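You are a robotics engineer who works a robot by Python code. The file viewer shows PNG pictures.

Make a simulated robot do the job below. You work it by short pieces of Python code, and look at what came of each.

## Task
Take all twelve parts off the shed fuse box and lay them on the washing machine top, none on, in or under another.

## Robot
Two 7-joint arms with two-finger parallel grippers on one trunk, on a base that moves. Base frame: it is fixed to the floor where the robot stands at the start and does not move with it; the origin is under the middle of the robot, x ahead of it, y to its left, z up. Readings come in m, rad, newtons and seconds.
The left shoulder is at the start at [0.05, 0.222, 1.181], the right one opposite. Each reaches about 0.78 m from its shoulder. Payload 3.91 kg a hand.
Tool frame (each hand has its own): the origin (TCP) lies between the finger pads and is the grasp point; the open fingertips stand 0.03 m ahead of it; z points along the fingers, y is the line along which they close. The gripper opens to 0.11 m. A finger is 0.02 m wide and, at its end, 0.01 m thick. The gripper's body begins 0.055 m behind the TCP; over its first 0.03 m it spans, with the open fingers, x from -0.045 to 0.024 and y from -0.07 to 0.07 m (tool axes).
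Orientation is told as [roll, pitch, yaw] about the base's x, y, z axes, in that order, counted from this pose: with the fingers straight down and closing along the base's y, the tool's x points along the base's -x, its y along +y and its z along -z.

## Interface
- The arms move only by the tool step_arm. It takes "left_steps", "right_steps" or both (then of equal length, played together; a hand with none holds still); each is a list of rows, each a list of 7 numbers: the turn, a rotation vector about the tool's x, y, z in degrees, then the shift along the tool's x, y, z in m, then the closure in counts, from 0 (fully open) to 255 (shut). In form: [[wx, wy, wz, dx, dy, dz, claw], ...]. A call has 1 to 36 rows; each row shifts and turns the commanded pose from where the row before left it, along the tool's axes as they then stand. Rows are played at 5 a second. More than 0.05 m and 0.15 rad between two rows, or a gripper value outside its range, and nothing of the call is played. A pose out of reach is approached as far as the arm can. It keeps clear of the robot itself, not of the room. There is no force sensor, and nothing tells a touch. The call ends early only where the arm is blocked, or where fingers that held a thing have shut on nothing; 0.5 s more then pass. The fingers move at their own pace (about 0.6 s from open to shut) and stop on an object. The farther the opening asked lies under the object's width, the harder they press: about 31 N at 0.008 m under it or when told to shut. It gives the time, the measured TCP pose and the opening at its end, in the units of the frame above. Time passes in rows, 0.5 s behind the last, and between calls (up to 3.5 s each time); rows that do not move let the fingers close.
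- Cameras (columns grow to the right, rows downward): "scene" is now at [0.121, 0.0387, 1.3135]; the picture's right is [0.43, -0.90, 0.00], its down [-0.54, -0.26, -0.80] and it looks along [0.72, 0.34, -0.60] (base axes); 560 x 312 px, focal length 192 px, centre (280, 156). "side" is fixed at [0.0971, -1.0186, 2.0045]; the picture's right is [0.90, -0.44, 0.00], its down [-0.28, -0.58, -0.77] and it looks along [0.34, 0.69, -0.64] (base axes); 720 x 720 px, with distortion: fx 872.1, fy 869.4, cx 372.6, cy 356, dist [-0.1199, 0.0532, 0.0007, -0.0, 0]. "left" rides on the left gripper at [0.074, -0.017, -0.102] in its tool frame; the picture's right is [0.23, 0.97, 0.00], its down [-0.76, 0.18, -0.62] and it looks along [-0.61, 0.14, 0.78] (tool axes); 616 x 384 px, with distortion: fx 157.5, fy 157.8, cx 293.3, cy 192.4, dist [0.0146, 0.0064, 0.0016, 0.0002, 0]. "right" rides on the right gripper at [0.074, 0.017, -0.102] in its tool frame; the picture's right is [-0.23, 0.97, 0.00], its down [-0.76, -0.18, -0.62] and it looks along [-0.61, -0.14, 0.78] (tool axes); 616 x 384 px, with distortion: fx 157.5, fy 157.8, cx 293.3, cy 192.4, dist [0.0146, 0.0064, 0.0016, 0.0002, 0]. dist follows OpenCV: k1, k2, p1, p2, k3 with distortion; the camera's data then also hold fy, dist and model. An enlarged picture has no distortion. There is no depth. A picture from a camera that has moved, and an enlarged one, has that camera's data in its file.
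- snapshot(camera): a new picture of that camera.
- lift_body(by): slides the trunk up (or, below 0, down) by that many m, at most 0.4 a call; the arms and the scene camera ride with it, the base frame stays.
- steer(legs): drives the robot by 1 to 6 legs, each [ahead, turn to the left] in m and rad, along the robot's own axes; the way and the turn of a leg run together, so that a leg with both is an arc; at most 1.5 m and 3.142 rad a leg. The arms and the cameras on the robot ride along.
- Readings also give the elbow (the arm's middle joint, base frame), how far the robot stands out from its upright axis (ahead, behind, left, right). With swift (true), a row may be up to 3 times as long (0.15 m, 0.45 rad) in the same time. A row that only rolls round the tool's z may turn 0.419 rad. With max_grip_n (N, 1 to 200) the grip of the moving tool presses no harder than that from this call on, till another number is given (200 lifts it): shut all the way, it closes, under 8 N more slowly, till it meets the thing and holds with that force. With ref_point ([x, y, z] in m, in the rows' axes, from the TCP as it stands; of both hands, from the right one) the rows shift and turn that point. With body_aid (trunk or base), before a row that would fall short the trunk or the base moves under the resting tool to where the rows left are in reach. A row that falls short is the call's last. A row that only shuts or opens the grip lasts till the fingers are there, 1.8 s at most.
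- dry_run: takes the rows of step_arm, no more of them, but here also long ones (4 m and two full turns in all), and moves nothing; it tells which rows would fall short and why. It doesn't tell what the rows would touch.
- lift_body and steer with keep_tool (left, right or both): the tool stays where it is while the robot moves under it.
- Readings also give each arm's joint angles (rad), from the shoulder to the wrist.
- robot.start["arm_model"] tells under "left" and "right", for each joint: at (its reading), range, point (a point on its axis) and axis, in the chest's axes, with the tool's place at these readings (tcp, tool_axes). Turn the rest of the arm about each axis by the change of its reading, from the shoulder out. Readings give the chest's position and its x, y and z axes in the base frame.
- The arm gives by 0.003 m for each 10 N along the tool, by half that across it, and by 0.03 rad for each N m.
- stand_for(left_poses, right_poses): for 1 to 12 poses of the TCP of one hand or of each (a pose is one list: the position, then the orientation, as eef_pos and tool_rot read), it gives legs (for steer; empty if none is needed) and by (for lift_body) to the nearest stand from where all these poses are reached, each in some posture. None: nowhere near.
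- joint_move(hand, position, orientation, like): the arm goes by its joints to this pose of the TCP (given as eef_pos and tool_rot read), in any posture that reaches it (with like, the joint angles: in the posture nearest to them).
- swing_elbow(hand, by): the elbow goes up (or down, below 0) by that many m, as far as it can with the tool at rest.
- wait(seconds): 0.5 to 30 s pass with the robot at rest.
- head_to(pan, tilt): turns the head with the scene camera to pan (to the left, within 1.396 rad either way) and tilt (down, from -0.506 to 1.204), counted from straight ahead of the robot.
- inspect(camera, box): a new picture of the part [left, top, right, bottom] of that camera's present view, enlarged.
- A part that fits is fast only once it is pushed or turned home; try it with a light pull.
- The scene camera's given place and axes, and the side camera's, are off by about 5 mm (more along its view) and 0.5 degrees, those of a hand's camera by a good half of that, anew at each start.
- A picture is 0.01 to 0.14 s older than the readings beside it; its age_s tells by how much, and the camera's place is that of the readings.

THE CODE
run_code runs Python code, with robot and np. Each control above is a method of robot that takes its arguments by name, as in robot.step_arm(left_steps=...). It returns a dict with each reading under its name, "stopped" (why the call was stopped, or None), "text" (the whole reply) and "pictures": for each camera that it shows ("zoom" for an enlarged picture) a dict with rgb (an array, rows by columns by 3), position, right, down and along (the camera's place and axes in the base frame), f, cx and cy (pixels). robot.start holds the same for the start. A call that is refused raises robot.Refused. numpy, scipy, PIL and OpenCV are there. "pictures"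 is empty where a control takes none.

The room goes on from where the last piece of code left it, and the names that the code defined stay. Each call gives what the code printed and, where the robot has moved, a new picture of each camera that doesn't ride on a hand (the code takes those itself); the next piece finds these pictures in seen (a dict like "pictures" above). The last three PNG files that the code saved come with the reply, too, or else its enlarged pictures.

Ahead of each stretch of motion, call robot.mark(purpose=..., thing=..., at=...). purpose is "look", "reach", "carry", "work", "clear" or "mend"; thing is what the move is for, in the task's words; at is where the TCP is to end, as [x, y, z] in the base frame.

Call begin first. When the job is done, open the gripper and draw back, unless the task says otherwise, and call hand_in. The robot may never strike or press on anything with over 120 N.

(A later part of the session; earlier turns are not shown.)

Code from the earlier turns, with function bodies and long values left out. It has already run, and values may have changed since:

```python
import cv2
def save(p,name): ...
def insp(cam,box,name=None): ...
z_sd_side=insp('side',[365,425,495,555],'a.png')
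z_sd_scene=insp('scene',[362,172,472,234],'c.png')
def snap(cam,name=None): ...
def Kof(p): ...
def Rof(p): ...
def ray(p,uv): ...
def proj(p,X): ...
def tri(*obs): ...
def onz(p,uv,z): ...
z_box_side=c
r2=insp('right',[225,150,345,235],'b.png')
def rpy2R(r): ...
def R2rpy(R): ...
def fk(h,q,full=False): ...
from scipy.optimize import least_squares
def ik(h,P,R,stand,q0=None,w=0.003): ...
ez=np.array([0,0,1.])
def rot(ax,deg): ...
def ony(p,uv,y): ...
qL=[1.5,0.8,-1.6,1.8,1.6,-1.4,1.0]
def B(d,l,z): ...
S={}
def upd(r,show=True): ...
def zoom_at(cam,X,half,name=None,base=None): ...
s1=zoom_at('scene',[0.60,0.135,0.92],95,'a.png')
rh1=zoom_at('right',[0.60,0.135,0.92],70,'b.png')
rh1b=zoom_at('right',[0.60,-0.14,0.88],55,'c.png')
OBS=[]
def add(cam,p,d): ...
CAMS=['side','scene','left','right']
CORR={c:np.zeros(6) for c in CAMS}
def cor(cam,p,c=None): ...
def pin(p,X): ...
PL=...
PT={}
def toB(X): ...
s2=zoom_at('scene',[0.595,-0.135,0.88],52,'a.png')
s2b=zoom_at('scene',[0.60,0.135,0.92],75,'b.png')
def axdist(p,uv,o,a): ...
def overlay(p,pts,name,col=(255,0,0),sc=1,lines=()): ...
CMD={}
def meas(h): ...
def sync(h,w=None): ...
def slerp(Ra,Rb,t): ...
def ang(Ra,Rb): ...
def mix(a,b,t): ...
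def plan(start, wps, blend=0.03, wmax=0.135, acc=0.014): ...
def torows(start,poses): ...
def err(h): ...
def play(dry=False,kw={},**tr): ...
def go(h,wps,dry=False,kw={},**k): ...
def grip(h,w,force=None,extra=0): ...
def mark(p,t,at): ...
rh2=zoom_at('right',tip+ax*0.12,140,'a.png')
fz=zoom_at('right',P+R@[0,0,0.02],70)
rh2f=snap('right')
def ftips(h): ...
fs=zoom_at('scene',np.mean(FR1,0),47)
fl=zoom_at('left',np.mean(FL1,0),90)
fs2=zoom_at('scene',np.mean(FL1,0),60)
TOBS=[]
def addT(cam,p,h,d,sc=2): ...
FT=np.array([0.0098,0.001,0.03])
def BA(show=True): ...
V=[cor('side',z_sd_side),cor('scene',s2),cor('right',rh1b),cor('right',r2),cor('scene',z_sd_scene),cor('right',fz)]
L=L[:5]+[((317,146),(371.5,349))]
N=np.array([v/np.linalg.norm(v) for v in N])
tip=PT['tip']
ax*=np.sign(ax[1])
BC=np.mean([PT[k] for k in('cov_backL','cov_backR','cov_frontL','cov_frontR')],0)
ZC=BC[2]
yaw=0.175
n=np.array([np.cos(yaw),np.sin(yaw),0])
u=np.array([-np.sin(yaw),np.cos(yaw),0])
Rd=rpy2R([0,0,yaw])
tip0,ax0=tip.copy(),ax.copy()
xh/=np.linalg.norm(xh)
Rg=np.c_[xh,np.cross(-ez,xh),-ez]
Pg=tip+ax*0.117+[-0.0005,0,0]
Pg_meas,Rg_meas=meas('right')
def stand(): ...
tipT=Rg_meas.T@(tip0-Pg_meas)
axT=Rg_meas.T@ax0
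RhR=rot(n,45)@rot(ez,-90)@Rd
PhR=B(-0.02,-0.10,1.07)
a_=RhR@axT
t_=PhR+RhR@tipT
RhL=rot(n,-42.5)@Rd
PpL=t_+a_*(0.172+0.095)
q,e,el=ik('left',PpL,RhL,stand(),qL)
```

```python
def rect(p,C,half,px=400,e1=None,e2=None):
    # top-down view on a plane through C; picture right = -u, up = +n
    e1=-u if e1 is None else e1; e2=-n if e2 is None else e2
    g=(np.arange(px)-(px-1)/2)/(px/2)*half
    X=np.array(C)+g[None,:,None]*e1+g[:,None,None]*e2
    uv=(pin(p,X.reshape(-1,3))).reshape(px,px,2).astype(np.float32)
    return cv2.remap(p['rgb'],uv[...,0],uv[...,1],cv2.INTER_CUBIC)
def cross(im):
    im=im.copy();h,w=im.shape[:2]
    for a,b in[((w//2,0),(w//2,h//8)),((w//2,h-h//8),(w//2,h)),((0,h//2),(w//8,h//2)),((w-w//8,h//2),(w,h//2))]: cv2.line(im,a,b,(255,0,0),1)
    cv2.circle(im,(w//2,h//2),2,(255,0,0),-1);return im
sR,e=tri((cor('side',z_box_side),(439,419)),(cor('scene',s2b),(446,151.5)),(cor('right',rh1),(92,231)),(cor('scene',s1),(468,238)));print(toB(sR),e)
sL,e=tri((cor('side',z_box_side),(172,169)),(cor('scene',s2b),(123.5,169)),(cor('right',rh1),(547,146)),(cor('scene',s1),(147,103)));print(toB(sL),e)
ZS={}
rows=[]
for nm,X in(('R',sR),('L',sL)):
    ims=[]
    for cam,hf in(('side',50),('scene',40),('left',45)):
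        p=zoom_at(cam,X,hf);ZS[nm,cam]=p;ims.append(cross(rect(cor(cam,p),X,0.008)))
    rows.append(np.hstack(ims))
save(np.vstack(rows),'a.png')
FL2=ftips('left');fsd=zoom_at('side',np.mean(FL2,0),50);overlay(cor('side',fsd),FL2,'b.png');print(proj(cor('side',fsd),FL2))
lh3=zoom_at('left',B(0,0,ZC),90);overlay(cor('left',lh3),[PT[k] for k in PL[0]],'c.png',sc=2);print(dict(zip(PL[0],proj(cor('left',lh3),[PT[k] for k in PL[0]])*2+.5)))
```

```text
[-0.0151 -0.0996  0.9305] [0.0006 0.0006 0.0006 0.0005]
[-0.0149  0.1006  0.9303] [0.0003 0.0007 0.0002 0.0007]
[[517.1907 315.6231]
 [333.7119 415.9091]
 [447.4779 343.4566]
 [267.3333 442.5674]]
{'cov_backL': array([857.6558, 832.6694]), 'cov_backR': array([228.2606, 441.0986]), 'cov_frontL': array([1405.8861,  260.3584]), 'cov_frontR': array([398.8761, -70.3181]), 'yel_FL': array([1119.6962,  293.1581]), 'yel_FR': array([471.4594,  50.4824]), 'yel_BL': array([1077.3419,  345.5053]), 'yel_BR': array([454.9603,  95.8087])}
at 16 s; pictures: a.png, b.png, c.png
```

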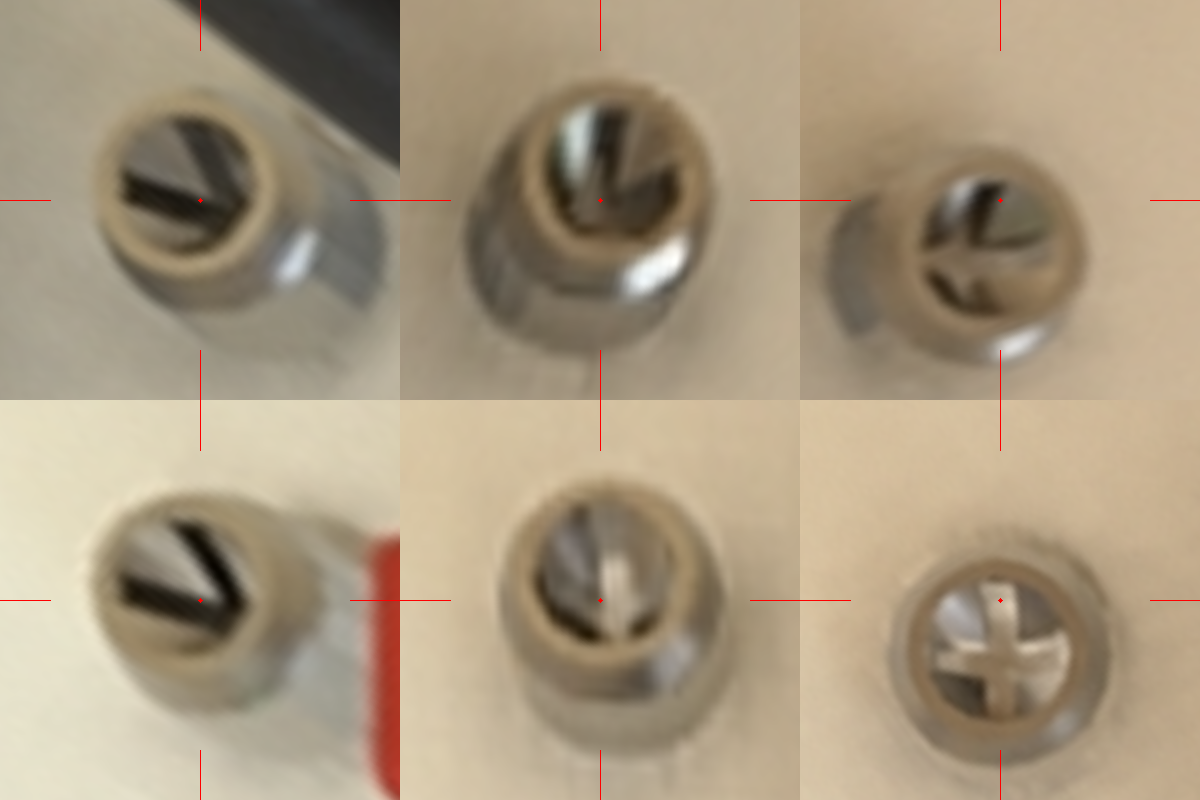

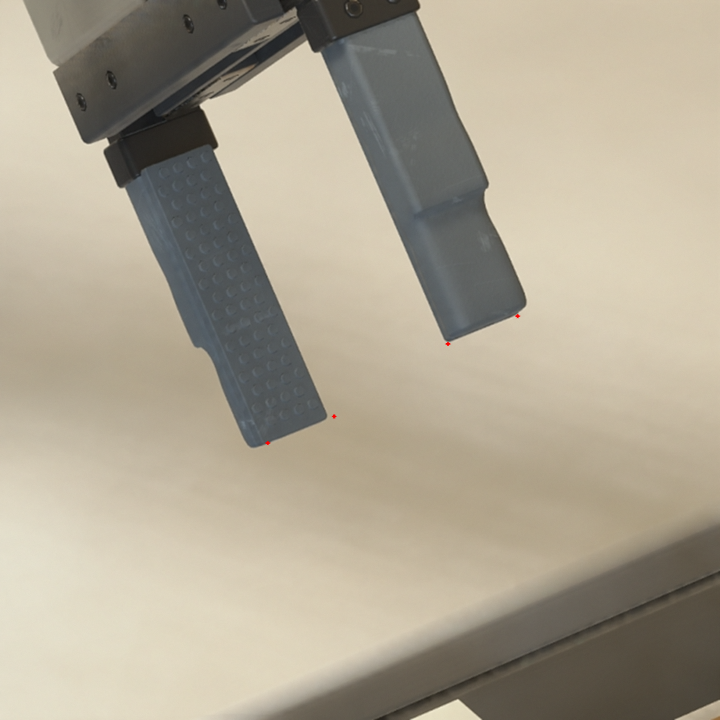

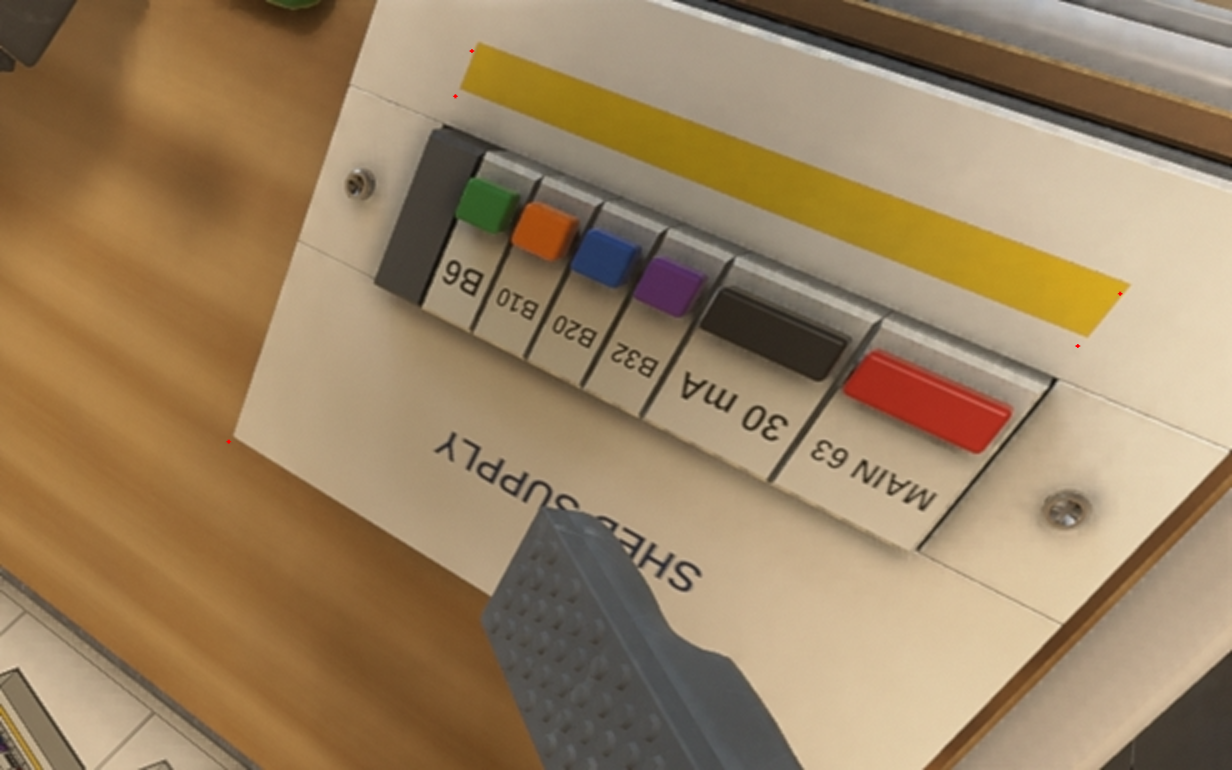

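```python
def add2(cam,p,d,sc=2): add(cam,p,{k:(np.array(v,float)+.5)/sc-.5 for k,v in d.items()})
def unrect(C,half,uv,px=400): return np.array(C)+((uv[0]-(px-1)/2)*(-u)+(uv[1]-(px-1)/2)*(-n))/(px/2)*half
for (nm,cam),uv in {('R','side'):(188,185),('R','scene'):(212,172),('R','left'):(190,246),('L','side'):(186,185),('L','scene'):(200,171),('L','left'):(200,250)}.items():
    p=ZS[nm,cam];add(cam,p,{'screw'+nm:pin(cor(cam,p),unrect(sR if nm=='R' else sL,0.008,uv))})
add2('left',lh3,{'cov_backR':(233,436),'yel_FL':(1131,284),'yel_FR':(478,42),'yel_BL':(1087,338),'yel_BR':(461,89)})
addT('side',fsd,'left',{(-1,1):(328,417),(1,1):(263,444),(1,-1):(448,342)},sc=1)
PL.append(['screwL','screwR'])
BA()
mark('carry','screwdriver',PhR)
wp=[(Pg+[0,0,0.10],None,None,0.035),(PhR,RhR,None,0.035)]
go('right',wp,dry=True)
go('right',wp)
P,R=meas('right');pts=[P+R@(tipT+axT*s) for s in np.arange(0,0.201,0.02)]
HV={}
for cam,hf,nm in(('scene',110,'a'),('side',90,'b'),('left',110,'c')):
    HV[cam]=zoom_at(cam,pts[5],hf);overlay(cor(cam,HV[cam]),pts,nm+'.png',sc=1 if cam=='side' else 2)
```

```text
out right cov_frontR [1.9563 3.6859]
cost 42.16817425828842 167 FT [0.0097 0.0009 0.0315]
side [ 0.0048 -0.0027 -0.0005 -0.001   0.0069  0.0014]
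scene [-0.0036 -0.0005  0.0087 -0.0022 -0.0005 -0.0003]
left [ 0.0019 -0.0011  0.0076  0.0087 -0.0023 -0.0009]
right [ 0.0016 -0.0028  0.0045  0.0066  0.0008  0.005 ]
blkBL [ 0.6627 -0.1958  0.8718]
blkFL [ 0.6394 -0.2001  0.8718]
blkFR [ 0.65   -0.2586  0.8717]
cov_backL [0.6693 0.2661 0.9257]
cov_backR [0.7093 0.0388 0.9258]
cov_frontL [0.5107 0.2378 0.9257]
cov_frontR [0.5513 0.0111 0.9255]
hhole [ 0.5819 -0.0458  0.8966]
hole1 [ 0.6531 -0.2094  0.8718]
hole2 [ 0.6595 -0.2449  0.8718]
label [ 0.5568 -0.0947  0.8617]
screwL [0.578  0.2344 0.9299]
screwR [0.6129 0.0377 0.9298]
tip [ 0.6107 -0.2339  0.871 ]
yel_BL [0.5488 0.21   0.9258]
yel_BR [0.5768 0.0506 0.9258]
yel_FL [0.5371 0.2079 0.9258]
yel_FR [0.5655 0.0483 0.9258]
11 rows every row is in reach
right 11 rows t 18.1 B [-0.0197 -0.0996  1.0689] err mm [ 0.2  0.4 -1.1] mrad [-3.  1. -4.] w 0.0263 [ 1.58  1.19 -1.49  2.08 -1.    1.04 -0.78]
at 18 s; pictures: scene, side, a.png, b.png, c.png
```

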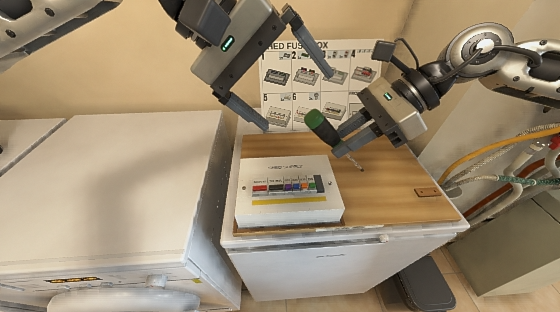

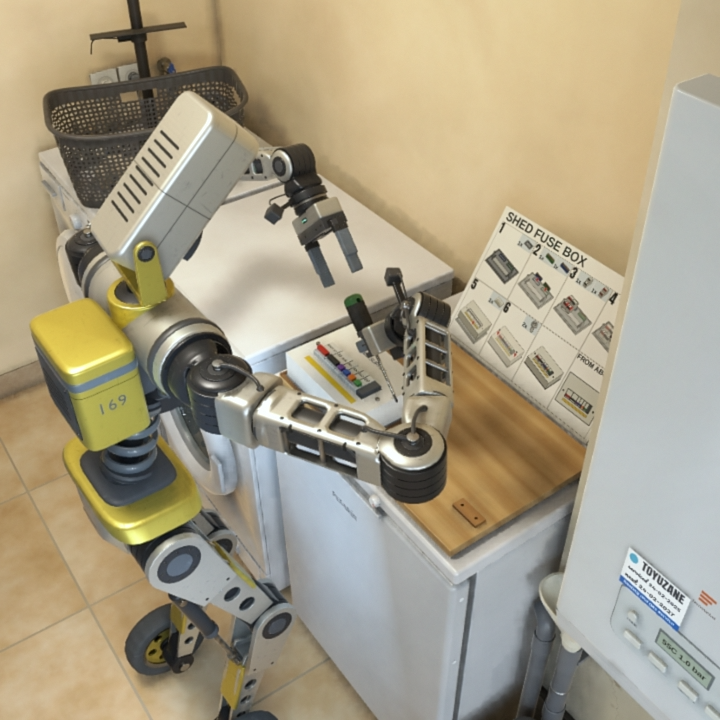

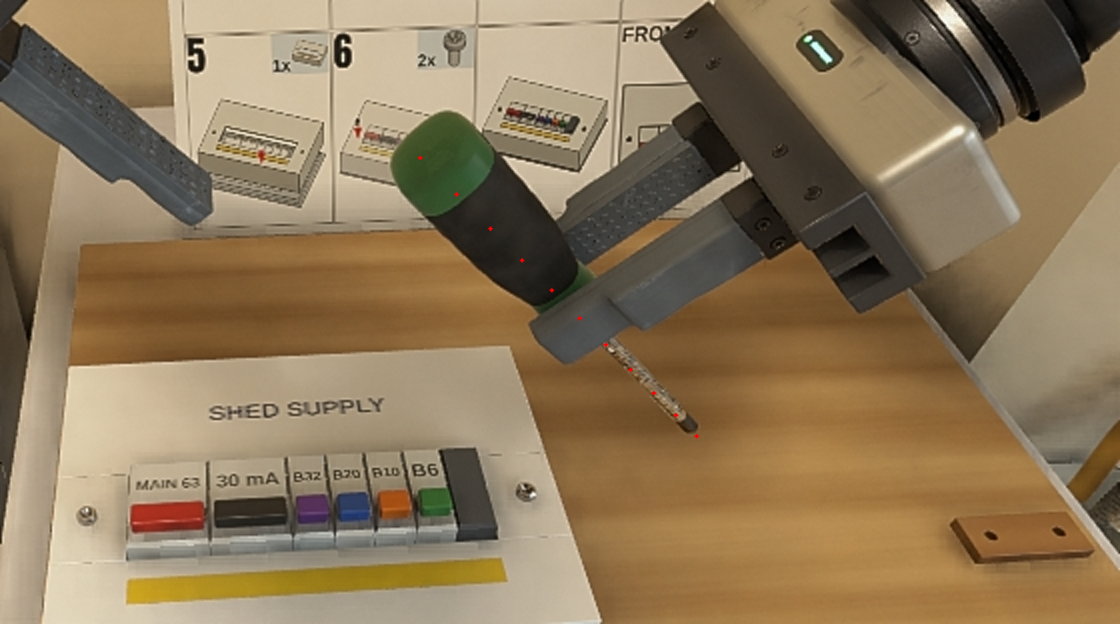

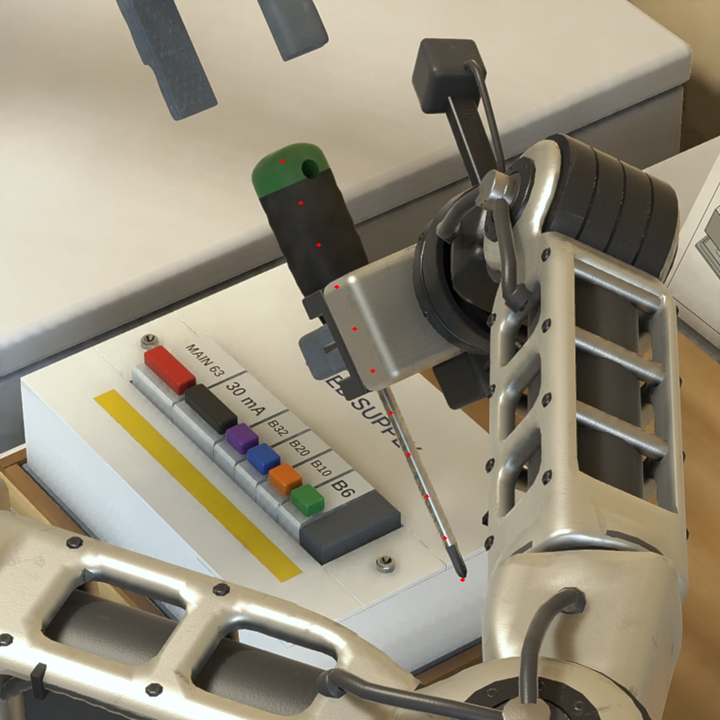

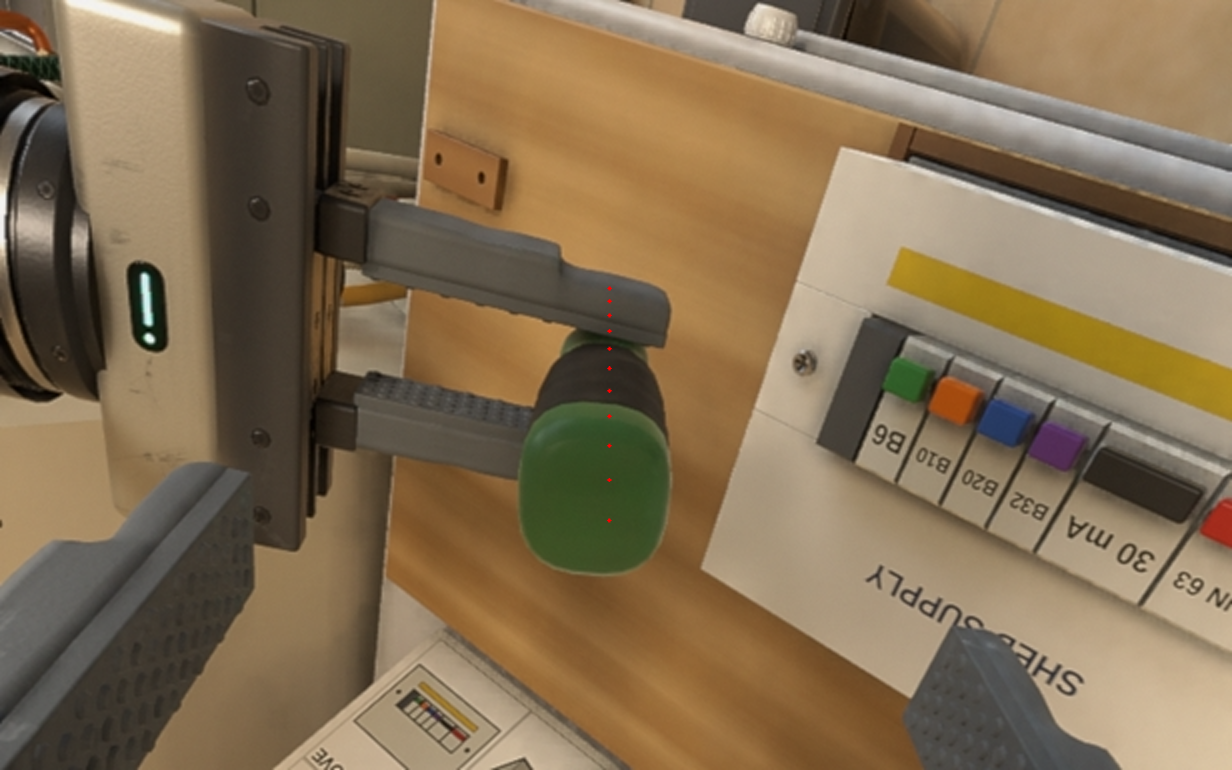

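```python
BC=np.mean([PT[k] for k in('cov_backL','cov_backR','cov_frontL','cov_frontR')],0);ZC=BC[2];BC[2]=0
h2=lambda uv:(np.array(uv,float)+.5)/2-.5
def fitaxis(t0,a0,obs):
    e1=np.cross(a0,n);e1/=np.linalg.norm(e1);e2=np.cross(a0,e1)
    def mk(x):
        a=a0+x[2]*e1+x[3]*e2;return t0+x[0]*e1+x[1]*e2,a/np.linalg.norm(a)
    def f(x):
        o,a=mk(x);out=[]
        for p,uv in obs:
            c,v=ray(p,uv);w=np.cross(a,v);out.append((c-o)@w/np.linalg.norm(w))
        return np.array(out)*1000
    s=least_squares(f,np.zeros(4));print('res mm',s.fun.round(2));return mk(s.x)
Hs,Hc,Hl=cor('side',HV['side']),cor('scene',HV['scene']),cor('left',HV['left'])
t1,e=tri((Hs,(464,578)),(Hc,h2((694,431))));print(e)
t1,a1=fitaxis(t1,R@axT,[(Hs,(464,578)),(Hs,(295,184)),(Hs,(384,390)),(Hc,h2((694,431))),(Hc,h2((462,185))),(Hc,h2((610,341))),(Hl,h2((594,500))),(Hl,h2((604,350)))])
P,R=meas('right');tipT2=R.T@(t1-P);axT2=R.T@a1;print(tipT2,axT2,tipT2+axT2*0.117,tipT2+axT2*0.17)
pr3=zoom_at('right',t1+a1*0.13,170);overlay(cor('right',pr3),[t1+a1*s for s in np.arange(0,0.201,0.01)],'a.png',sc=2)
tz=zoom_at('side',t1,20,'b.png')
```

```text
[0.0006 0.0006]
res mm [ 0.1   0.12 -0.15  0.04 -0.28 -0.33  0.25  0.27]
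[-0.1159  0.0011  0.0244] [ 0.9983 -0.0078 -0.0584] [0.0009 0.0002 0.0176] [ 0.0538 -0.0002  0.0145]
at 18 s; pictures: a.png, b.png
```

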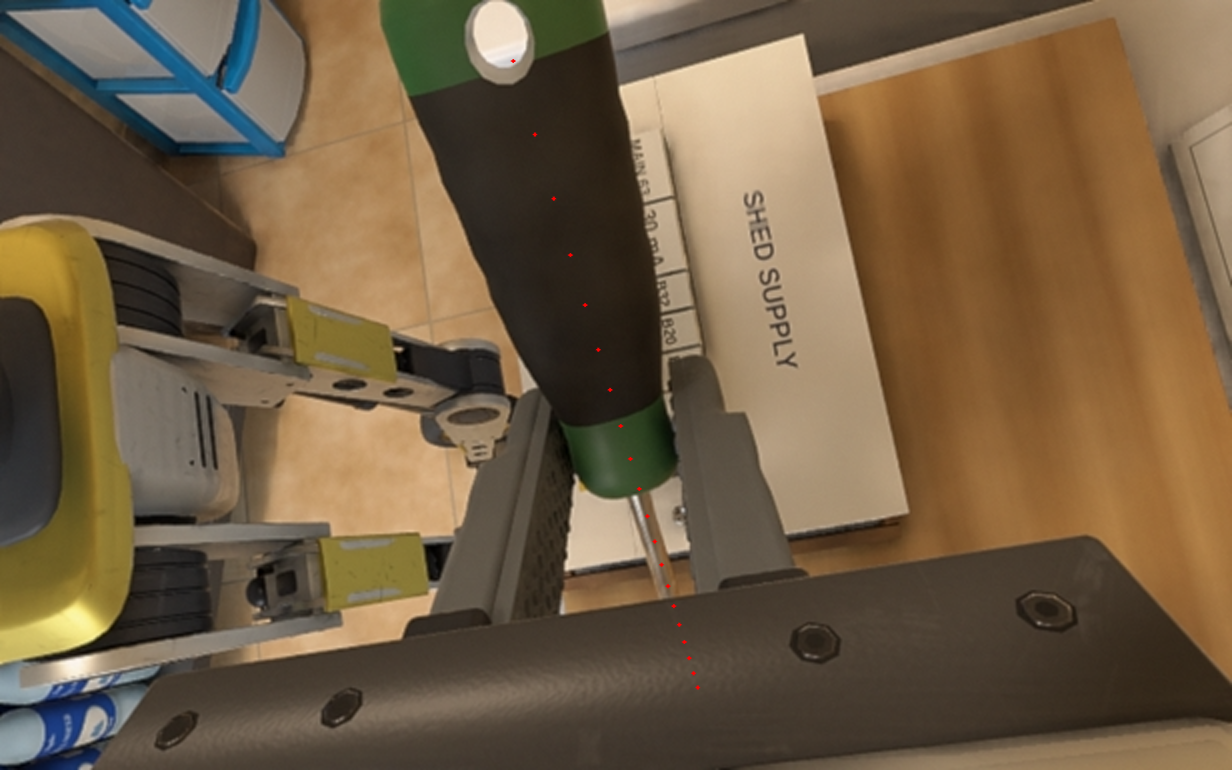

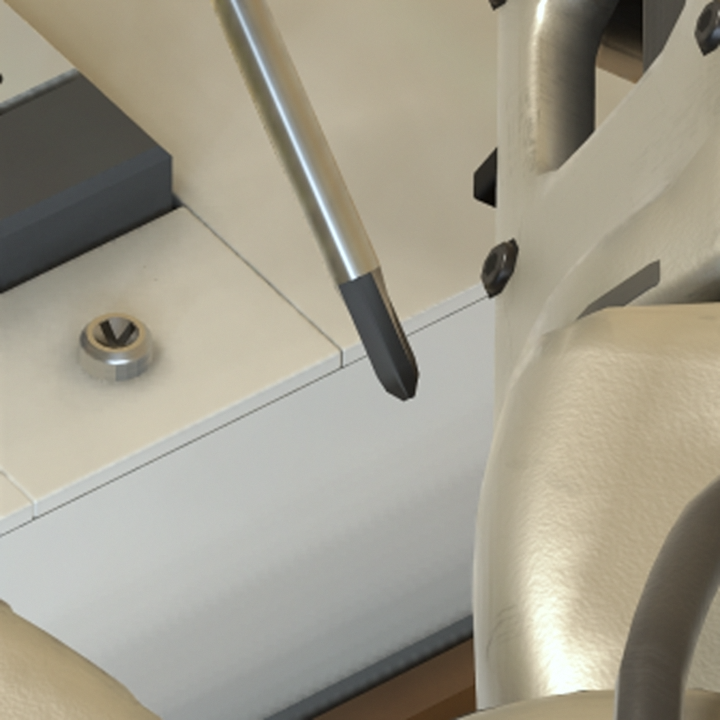

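```python
tipT2[1]=0.0003;axT2[1]=-0.004;axT2/=np.linalg.norm(axT2)
P,R=meas('right');t1=P+R@tipT2;a1=R@axT2
zL=-a1;xL=-R[:,1];xL-=zL*(xL@zL);xL/=np.linalg.norm(xL)
RhL=np.c_[xL,np.cross(zL,xL),zL];print(ang(RhL,CMD['left'][1]))
PhL=t1+a1*0.168
mark('reach','screwdriver',PhL)
go('left',[(t1+a1*0.225,RhL,0.058,0.025),(PhL,None,0.05,0.02)])
Pl,Rl=meas('left');print('tip in left',Rl.T@(t1-Pl),Rl.T@a1)
p=zoom_at('left',t1+a1*0.14,150);overlay(cor('left',p),[Pl+Rl@[0,0,z] for z in np.arange(-0.03,0.171,0.01)],'a.png',sc=2)
```

```text
0.016338498309859725
left 7 rows t 20.0 B [-0.0211 -0.0534  1.095 ] err mm [-1.  -1.1 -0.1] mrad [2. 1. 0.] w 0.0498 [ 1.56  0.34 -1.37  1.82  1.7  -1.05  1.43]
tip in left [-0.0012  0.0002  0.1673] [ 0.0003  0.0024 -1.    ]
at 20 s; pictures: scene, side, a.png
```

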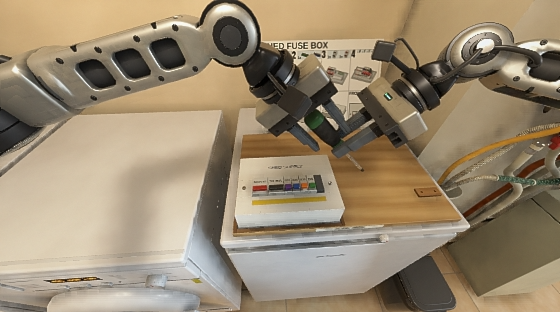

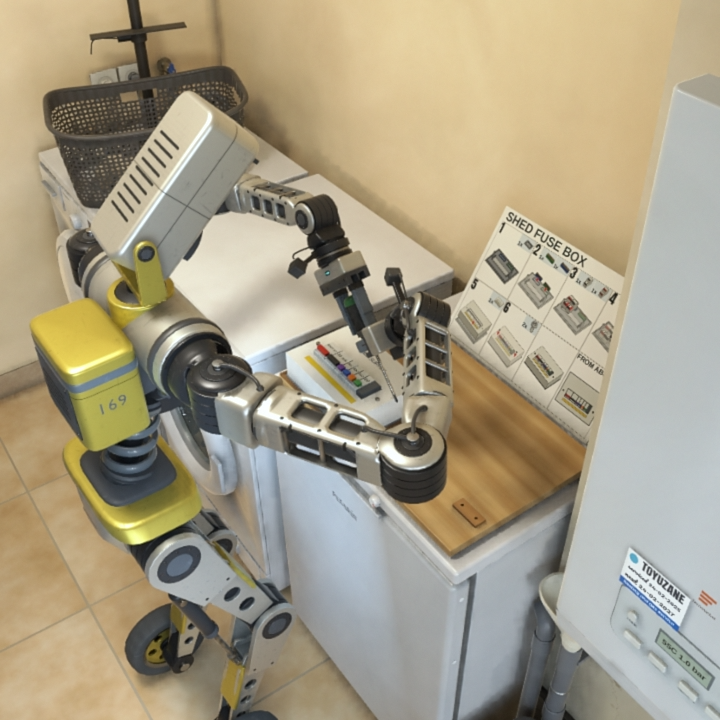

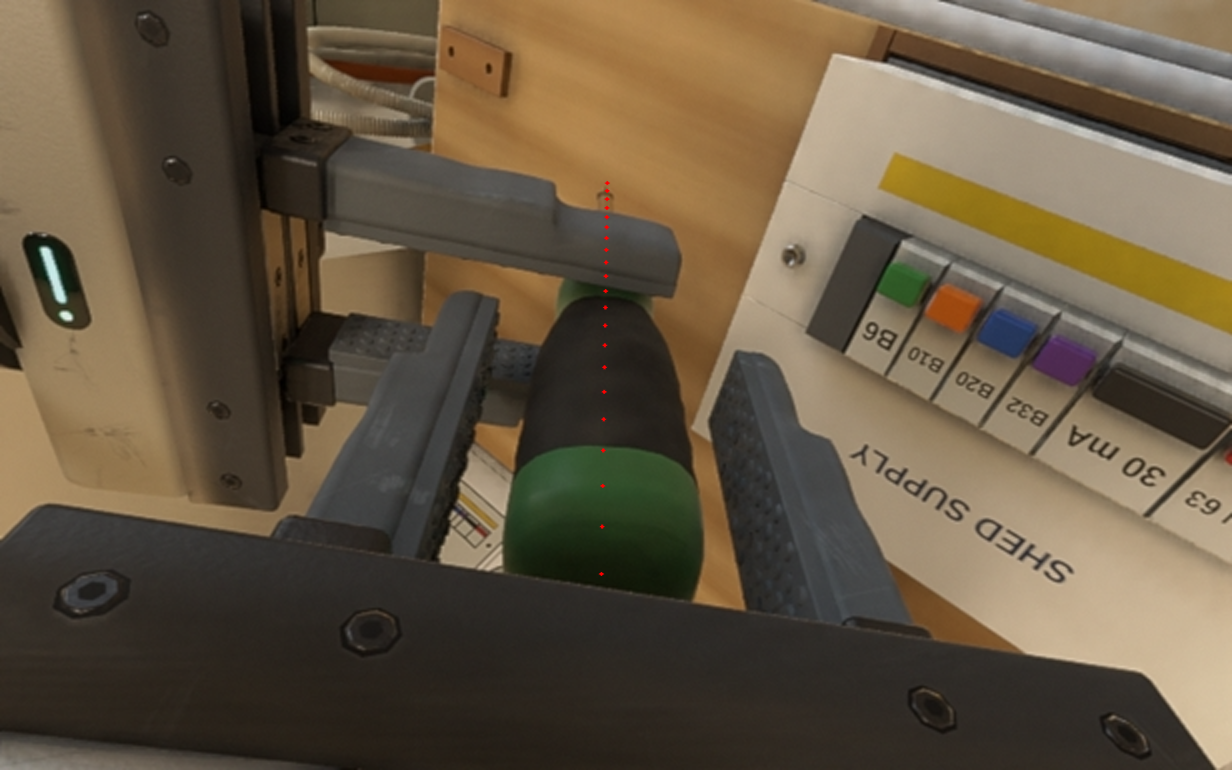

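```python
play(left=[[CMD['left'][0]-0.001*RhL[:,0],RhL,0.042],[CMD['left'][0]-0.001*RhL[:,0],RhL,0.0]])
HO={'L':list(CMD['left']),'R':list(CMD['right']),'Lm':meas('left'),'Rm':meas('right')}
assert 0.028<S['left_width']<0.038
PwR=B(-0.02,-0.225,1.05)
mark('clear','screwdriver',PwR)
grip('right',0.055)
go('right',[(PhR-RhR[:,2]*0.035-RhR[:,0]*0.012,None,None,0.025),(PwR,None,None,0.035)])
Pl,Rl=meas('left')
p=zoom_at('left',Pl+Rl@[0,0,0.14],45);HL=cor('left',p);overlay(HL,[Pl+Rl@[0,0,z] for z in np.arange(0.068,0.171,0.02)],'a.png',sc=2)
p=zoom_at('side',Pl+Rl@[0,0,0.14],40);HS=cor('side',p);overlay(HS,[Pl+Rl@[0,0,z] for z in np.arange(0.068,0.171,0.02)],'b.png')
p=zoom_at('right',Pl+Rl@[0,0,0.13],70);HR=cor('right',p);overlay(HR,[Pl+Rl@[0,0,z] for z in np.arange(0.068,0.171,0.02)],'c.png',sc=2)
```

```text
left 2 rows t 21.1 B [-0.0182 -0.0526  1.096 ] err mm [0.8 0.1 0.9] mrad [ 3. -1.  0.] w 0.029 [ 1.57  0.35 -1.38  1.81  1.72 -1.03  1.42]
right 1 rows t 21.7 B [-0.0199 -0.0998  1.0688] err mm [ 0.1  0.1 -1.2] mrad [-4.  2.  1.] w 0.0549 [ 1.58  1.19 -1.49  2.08 -1.    1.04 -0.78]
right 7 rows t 23.6 B [-0.0205 -0.2278  1.05  ] err mm [-0.  -2.8  0. ] mrad [-1.  1. -1.] w 0.0549 [ 1.48  1.46 -1.45  1.91 -0.85  1.26 -1.2 ]
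at 24 s; pictures: scene, side, a.png, b.png, c.png
```

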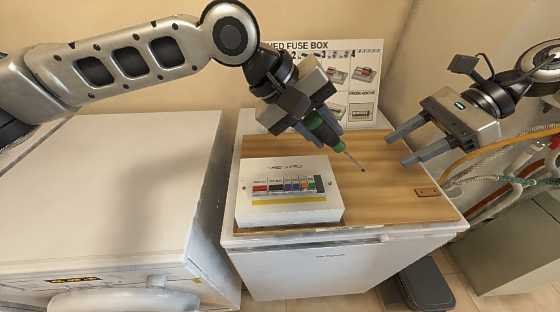

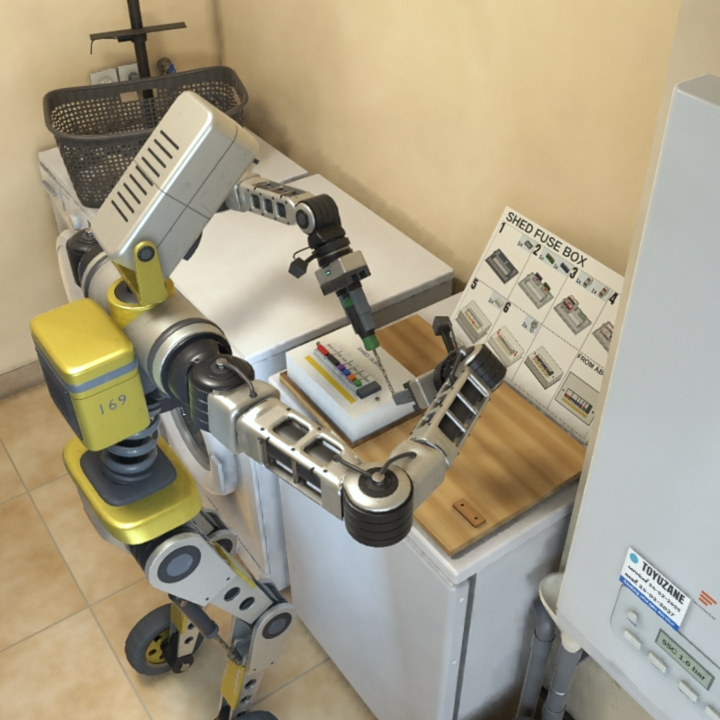

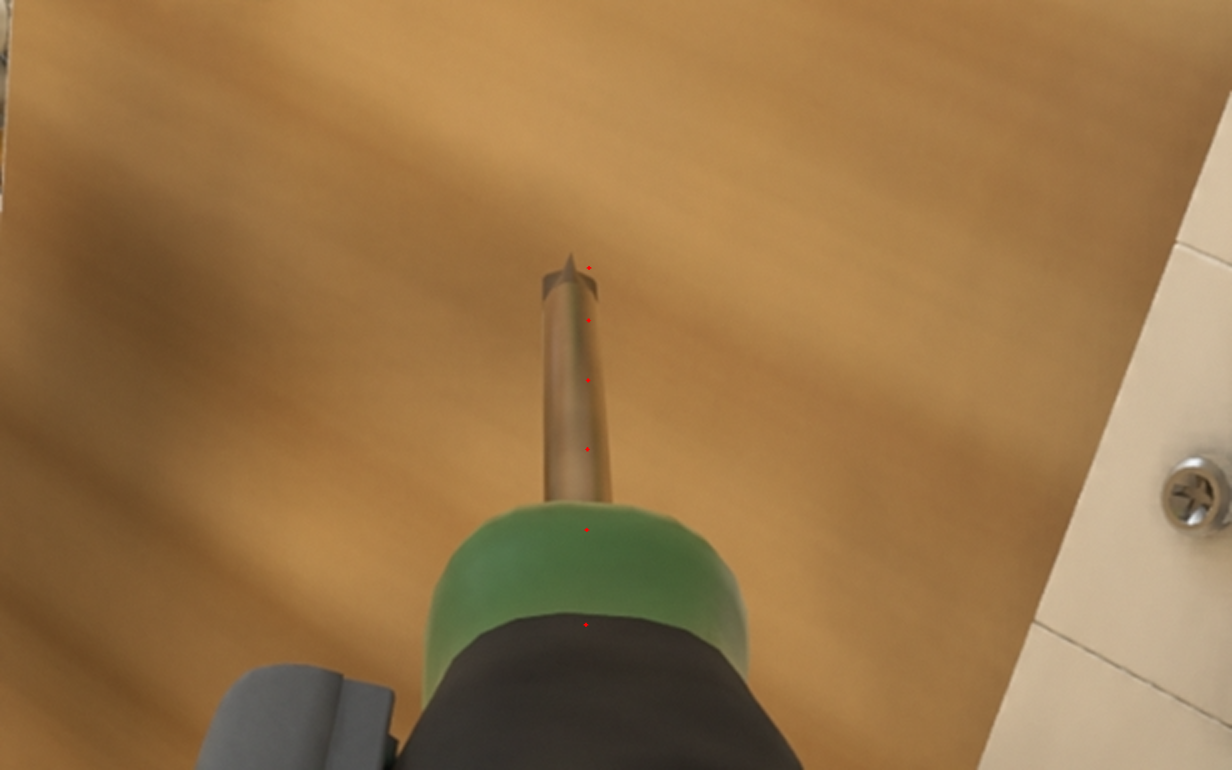

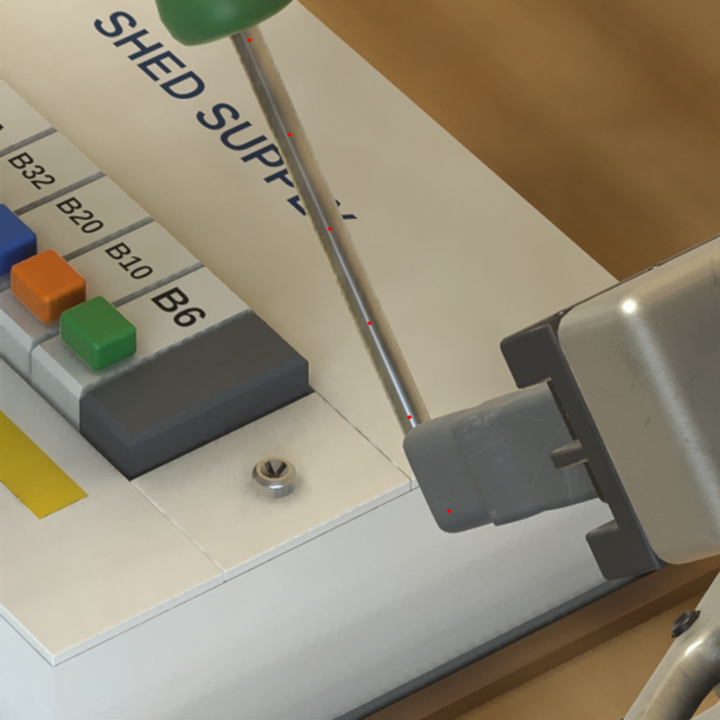

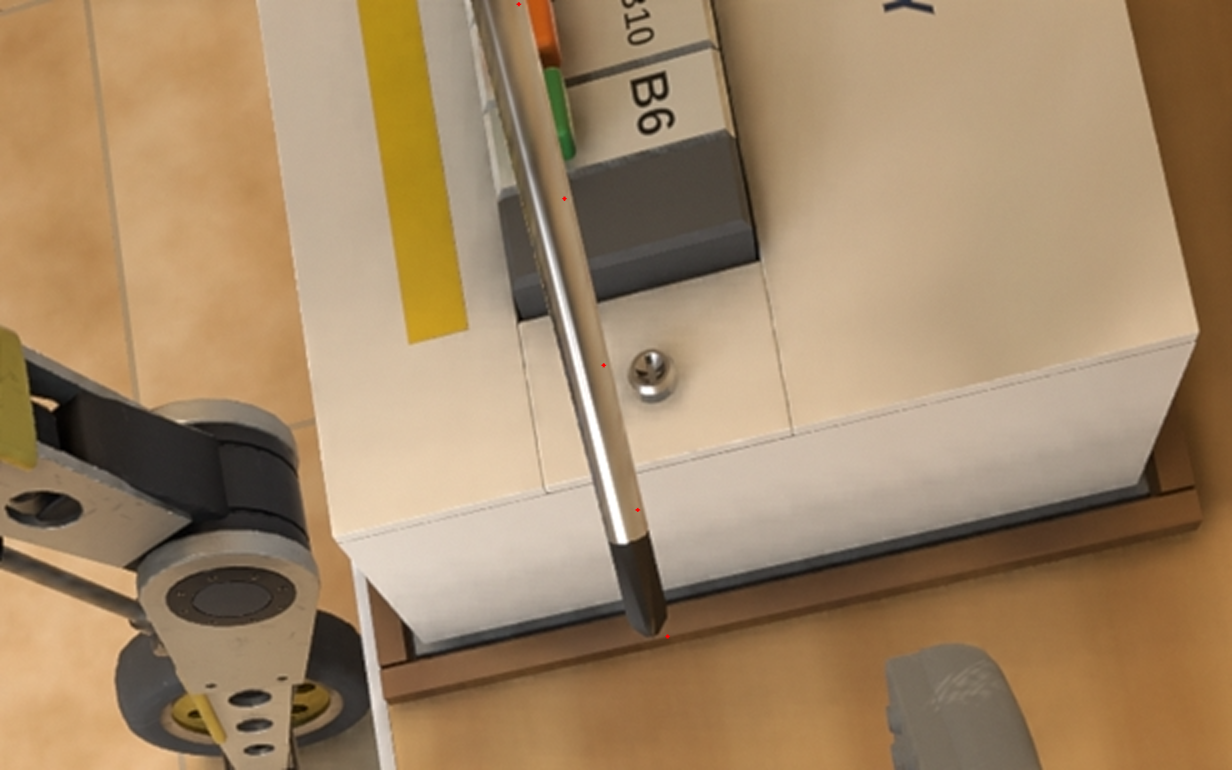

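```python
tp,e=tri((HL,h2((570,263))),(HR,h2((652,636))));tipL=Rl.T@(tp-Pl);print(tipL,e)
o,a=fitaxis(tp,-Rl[:,2],[(HL,h2((570,263))),(HL,h2((578,500))),(HL,h2((587,660))),(HR,h2((652,636))),(HR,h2((503,5))),(HS,(247,35)),(HS,(415,423))])
print(Rl.T@(o-Pl),Rl.T@a)
sR,sL=PT['screwR'].copy(),PT['screwL'].copy()
def Rroll(d): return rot(ez,d)@Rd
def attip(X,d): return np.array(X)-Rroll(d)@tipL
P0=CMD['left'][0]
tr=plan(CMD['left'],[(attip(sR+[0,0,0.03],-60),Rroll(-60),None,0.03),(attip(sR+[0,0,0.008],-180),Rroll(-180),None,0.03)],blend=0.01,wmax=0.145)
print(len(tr))
def rolls(P,d0,d1,dz=0,w=0.0):
    N=int(np.ceil(abs(d1-d0)/22.6));return [[P+ez*dz*(i+1)/N,Rroll(d0+(d1-d0)*(i+1)/N),w] for i in range(N)]
tr2=tr[3::4]+[tr[-1]]+rolls(tr[-1][0],-180,-215)+rolls(tr[-1][0],-215,90)
print(len(tr2),robot.dry_run(left_steps=torows(CMD['left'],tr2))['text'])
```

```text
[ 0.0013 -0.0025  0.166 ] [0.0007 0.0007]
res mm [ 0.36  0.09  0.24  0.36  0.61 -0.51 -0.78]
[ 0.0016 -0.003   0.166 ] [-0.0072  0.0252 -0.9997]
26
23 every row is in reach
at 24 s; pictures: scene, side
```

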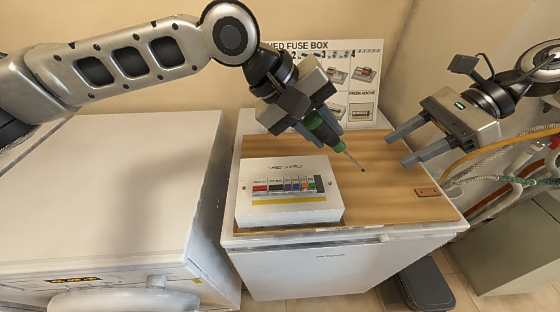

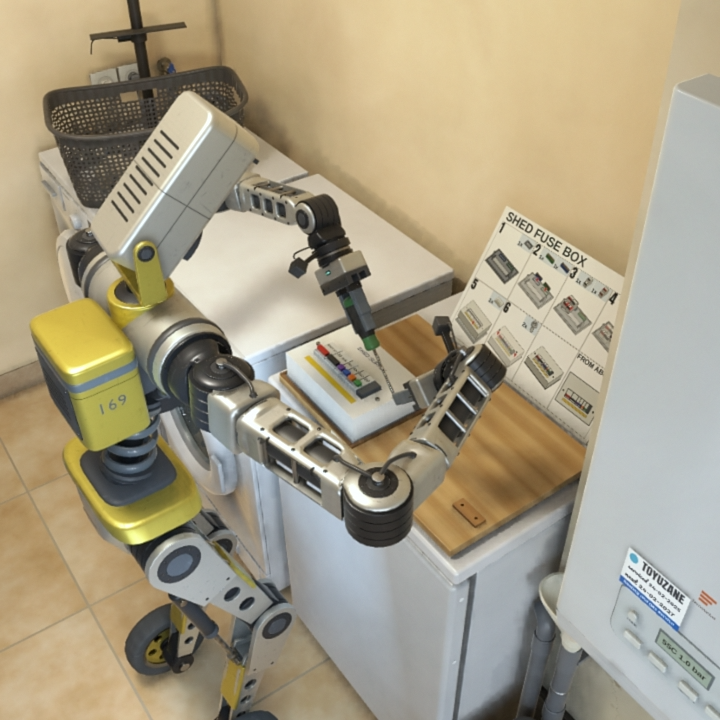

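```python
tipL=np.array([0.0014,-0.0027,0.1665])
tr=plan(CMD['left'],[(attip(sR+[0,0,0.03],-60),Rroll(-60),None,0.03),(attip(sR+[0,0,0.007],-180),Rroll(-180),None,0.03)],blend=0.01,wmax=0.145)
mark('reach','right cover screw',tr[-1][0])
play(left=tr,right=plan(CMD['right'],[(B(-0.02,-0.255,1.02),None,None,0.02)]))
def tipnow():
    Pl,Rl=meas('left');return Pl+Rl@tipL
def sideview(cam,X,half=0.015,px=400,hf=None):
    # upright view through X facing the camera; returns picture and its right axis
    p=cor(cam,zoom_at(cam,X,hf or {'side':50,'scene':40,'left':45,'right':45}[cam]))
    d=np.array(X)-p['position'];d[2]=0;d/=np.linalg.norm(d);e1=np.cross(d,ez)
    im=rect(p,X,half,px,e1,-ez).copy()
    for k in range(-int(half*1000),int(half*1000)+1):
        c=int(round((px-1)/2+k/1000/half*px/2));l=12 if k%5==0 else 5
        cv2.line(im,(0,c),(l,c),(0,255,255),1);cv2.line(im,(c,px-l),(c,px),(0,255,255),1)
    return cross(im),e1,p
def look(X,cams=('scene','side','right'),name='a.png',half=0.015):
    o=[sideview(c,X,half) for c in cams];save(np.hstack([x[0] for x in o]),name)
    return o
o=look(sR);print([(x[1]@n,x[1]@u) for x in o],(toB(tipnow())-toB(sR))*1000)
```

```text
left 25 rows t 28.8 B [-0.0163 -0.1009  1.1019] err mm [-0.3  1.5 -1.4] mrad [ 7. -1. -0.] w 0.0291 [ 1.76 -0.26 -1.4   1.16  1.68 -1.76 -1.73]
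right 25 rows t 28.8 B [-0.02   -0.2569  1.02  ] err mm [ 0.4 -1.9  0. ] mrad [ 0.  1. -4.] w 0.0549 [ 1.41  1.49 -1.48  1.84 -0.84  1.26 -1.35]
[(np.float64(-0.4612345384811834), np.float64(-0.8872782542765542)), (np.float64(0.8108532868498538), np.float64(-0.5852494743310657)), (np.float64(0.9976542316514714), np.float64(0.06845461319671858))] [0.3084 2.6859 5.6211]
at 29 s; pictures: scene, side, a.png
```

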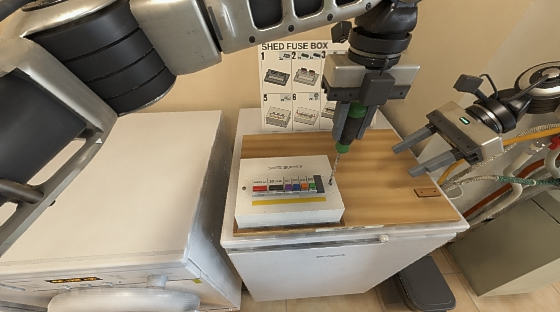

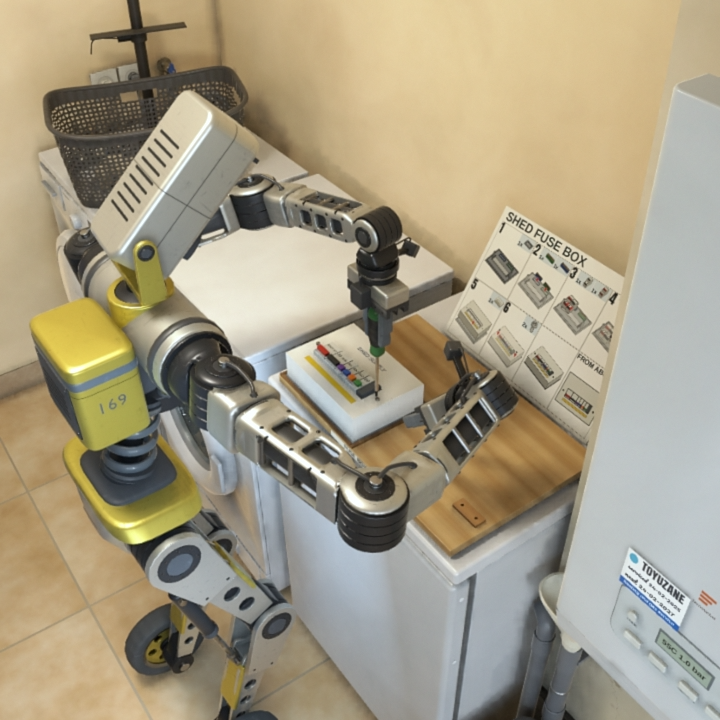

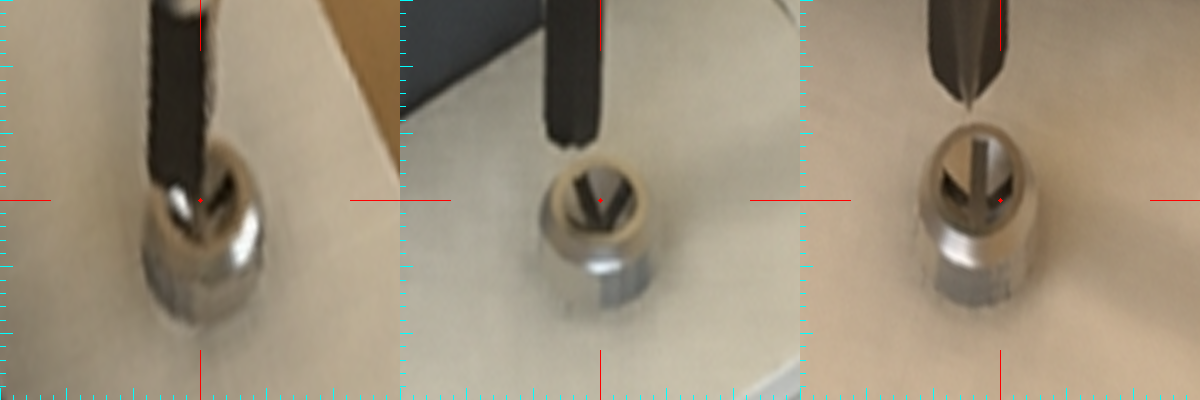

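```python
def nudge(h,d,l,z,N=1,w=None):
    P,R,w0=CMD[h];D=(d*n+l*u+z*ez)/1000
    return play(**{h:[[P+D*(i+1)/N,R,w0 if w is None else w] for i in range(N)]})
nudge('left',0.85,-2.5,-3.5)
o=look(sR);print((toB(tipnow())-toB(sR))*1000)
```

```text
left 1 rows t 29.4 B [-0.0156 -0.1041  1.1001] err mm [-0.4  0.7  0.3] mrad [ 5. -1.  3.] w 0.0291 [ 1.75 -0.27 -1.4   1.14  1.68 -1.76 -1.74]
[ 0.9396 -0.9034  3.8137]
at 29 s; pictures: scene, side, a.png
```

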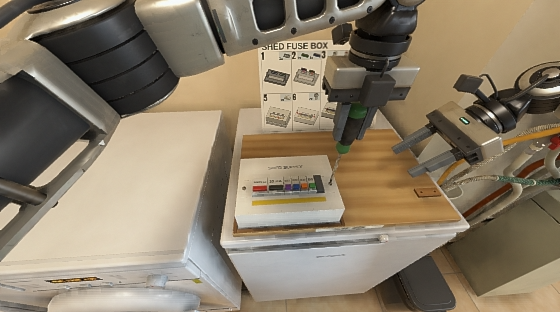

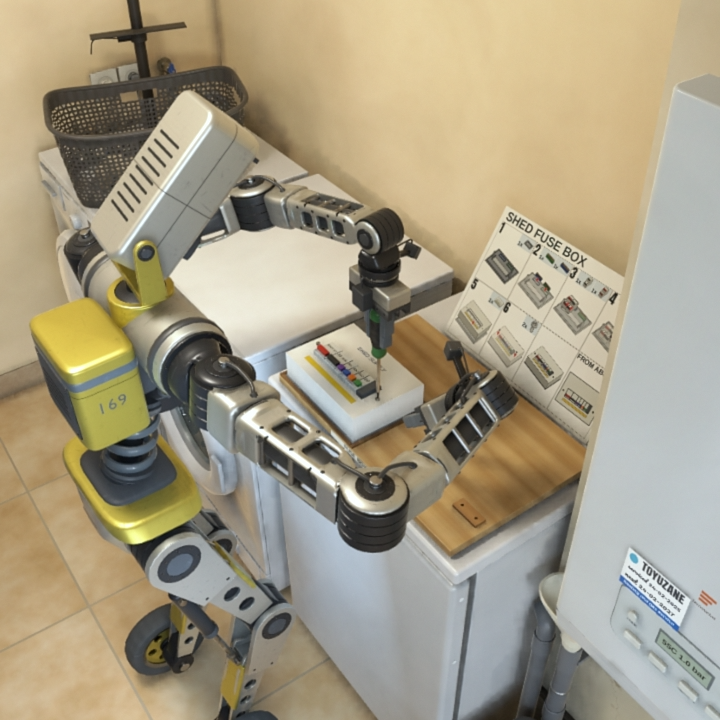

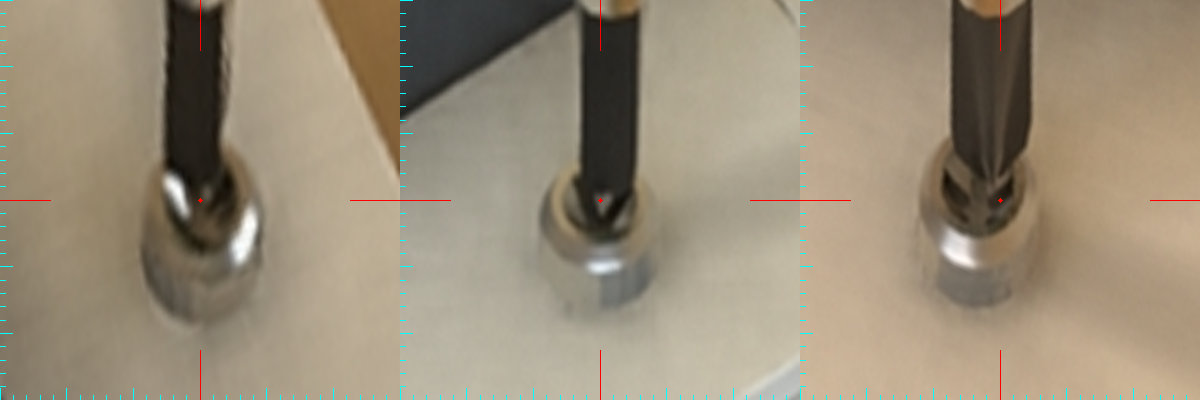

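```python
mark('work','right cover screw',CMD['left'][0]-ez*0.0065)
P,R,w=CMD['left']
play(left=[[P+(-0.8*n-0.1*u-2*ez)/1000,R,w],[P+(-0.8*n-0.1*u-4.5*ez)/1000,R,w],[P+(-0.8*n-0.1*u-6.5*ez)/1000,R,w]])
o=look(sR);print((toB(tipnow())-toB(sR))*1000)
print('cmd tip',(toB(CMD['left'][0]+CMD['left'][1]@tipL)-toB(sR))*1000)
```

```text
left 3 rows t 30.2 B [-0.0162 -0.1042  1.0982] err mm [-0.2  0.7  4.9] mrad [ 7. -8.  1.] w 0.0291 [ 1.75 -0.27 -1.4   1.15  1.67 -1.75 -1.73]
[ 1.4862 -0.8322  1.9335]
cmd tip [ 0.05 -2.6  -3.  ]
at 30 s; pictures: scene, side, a.png
```

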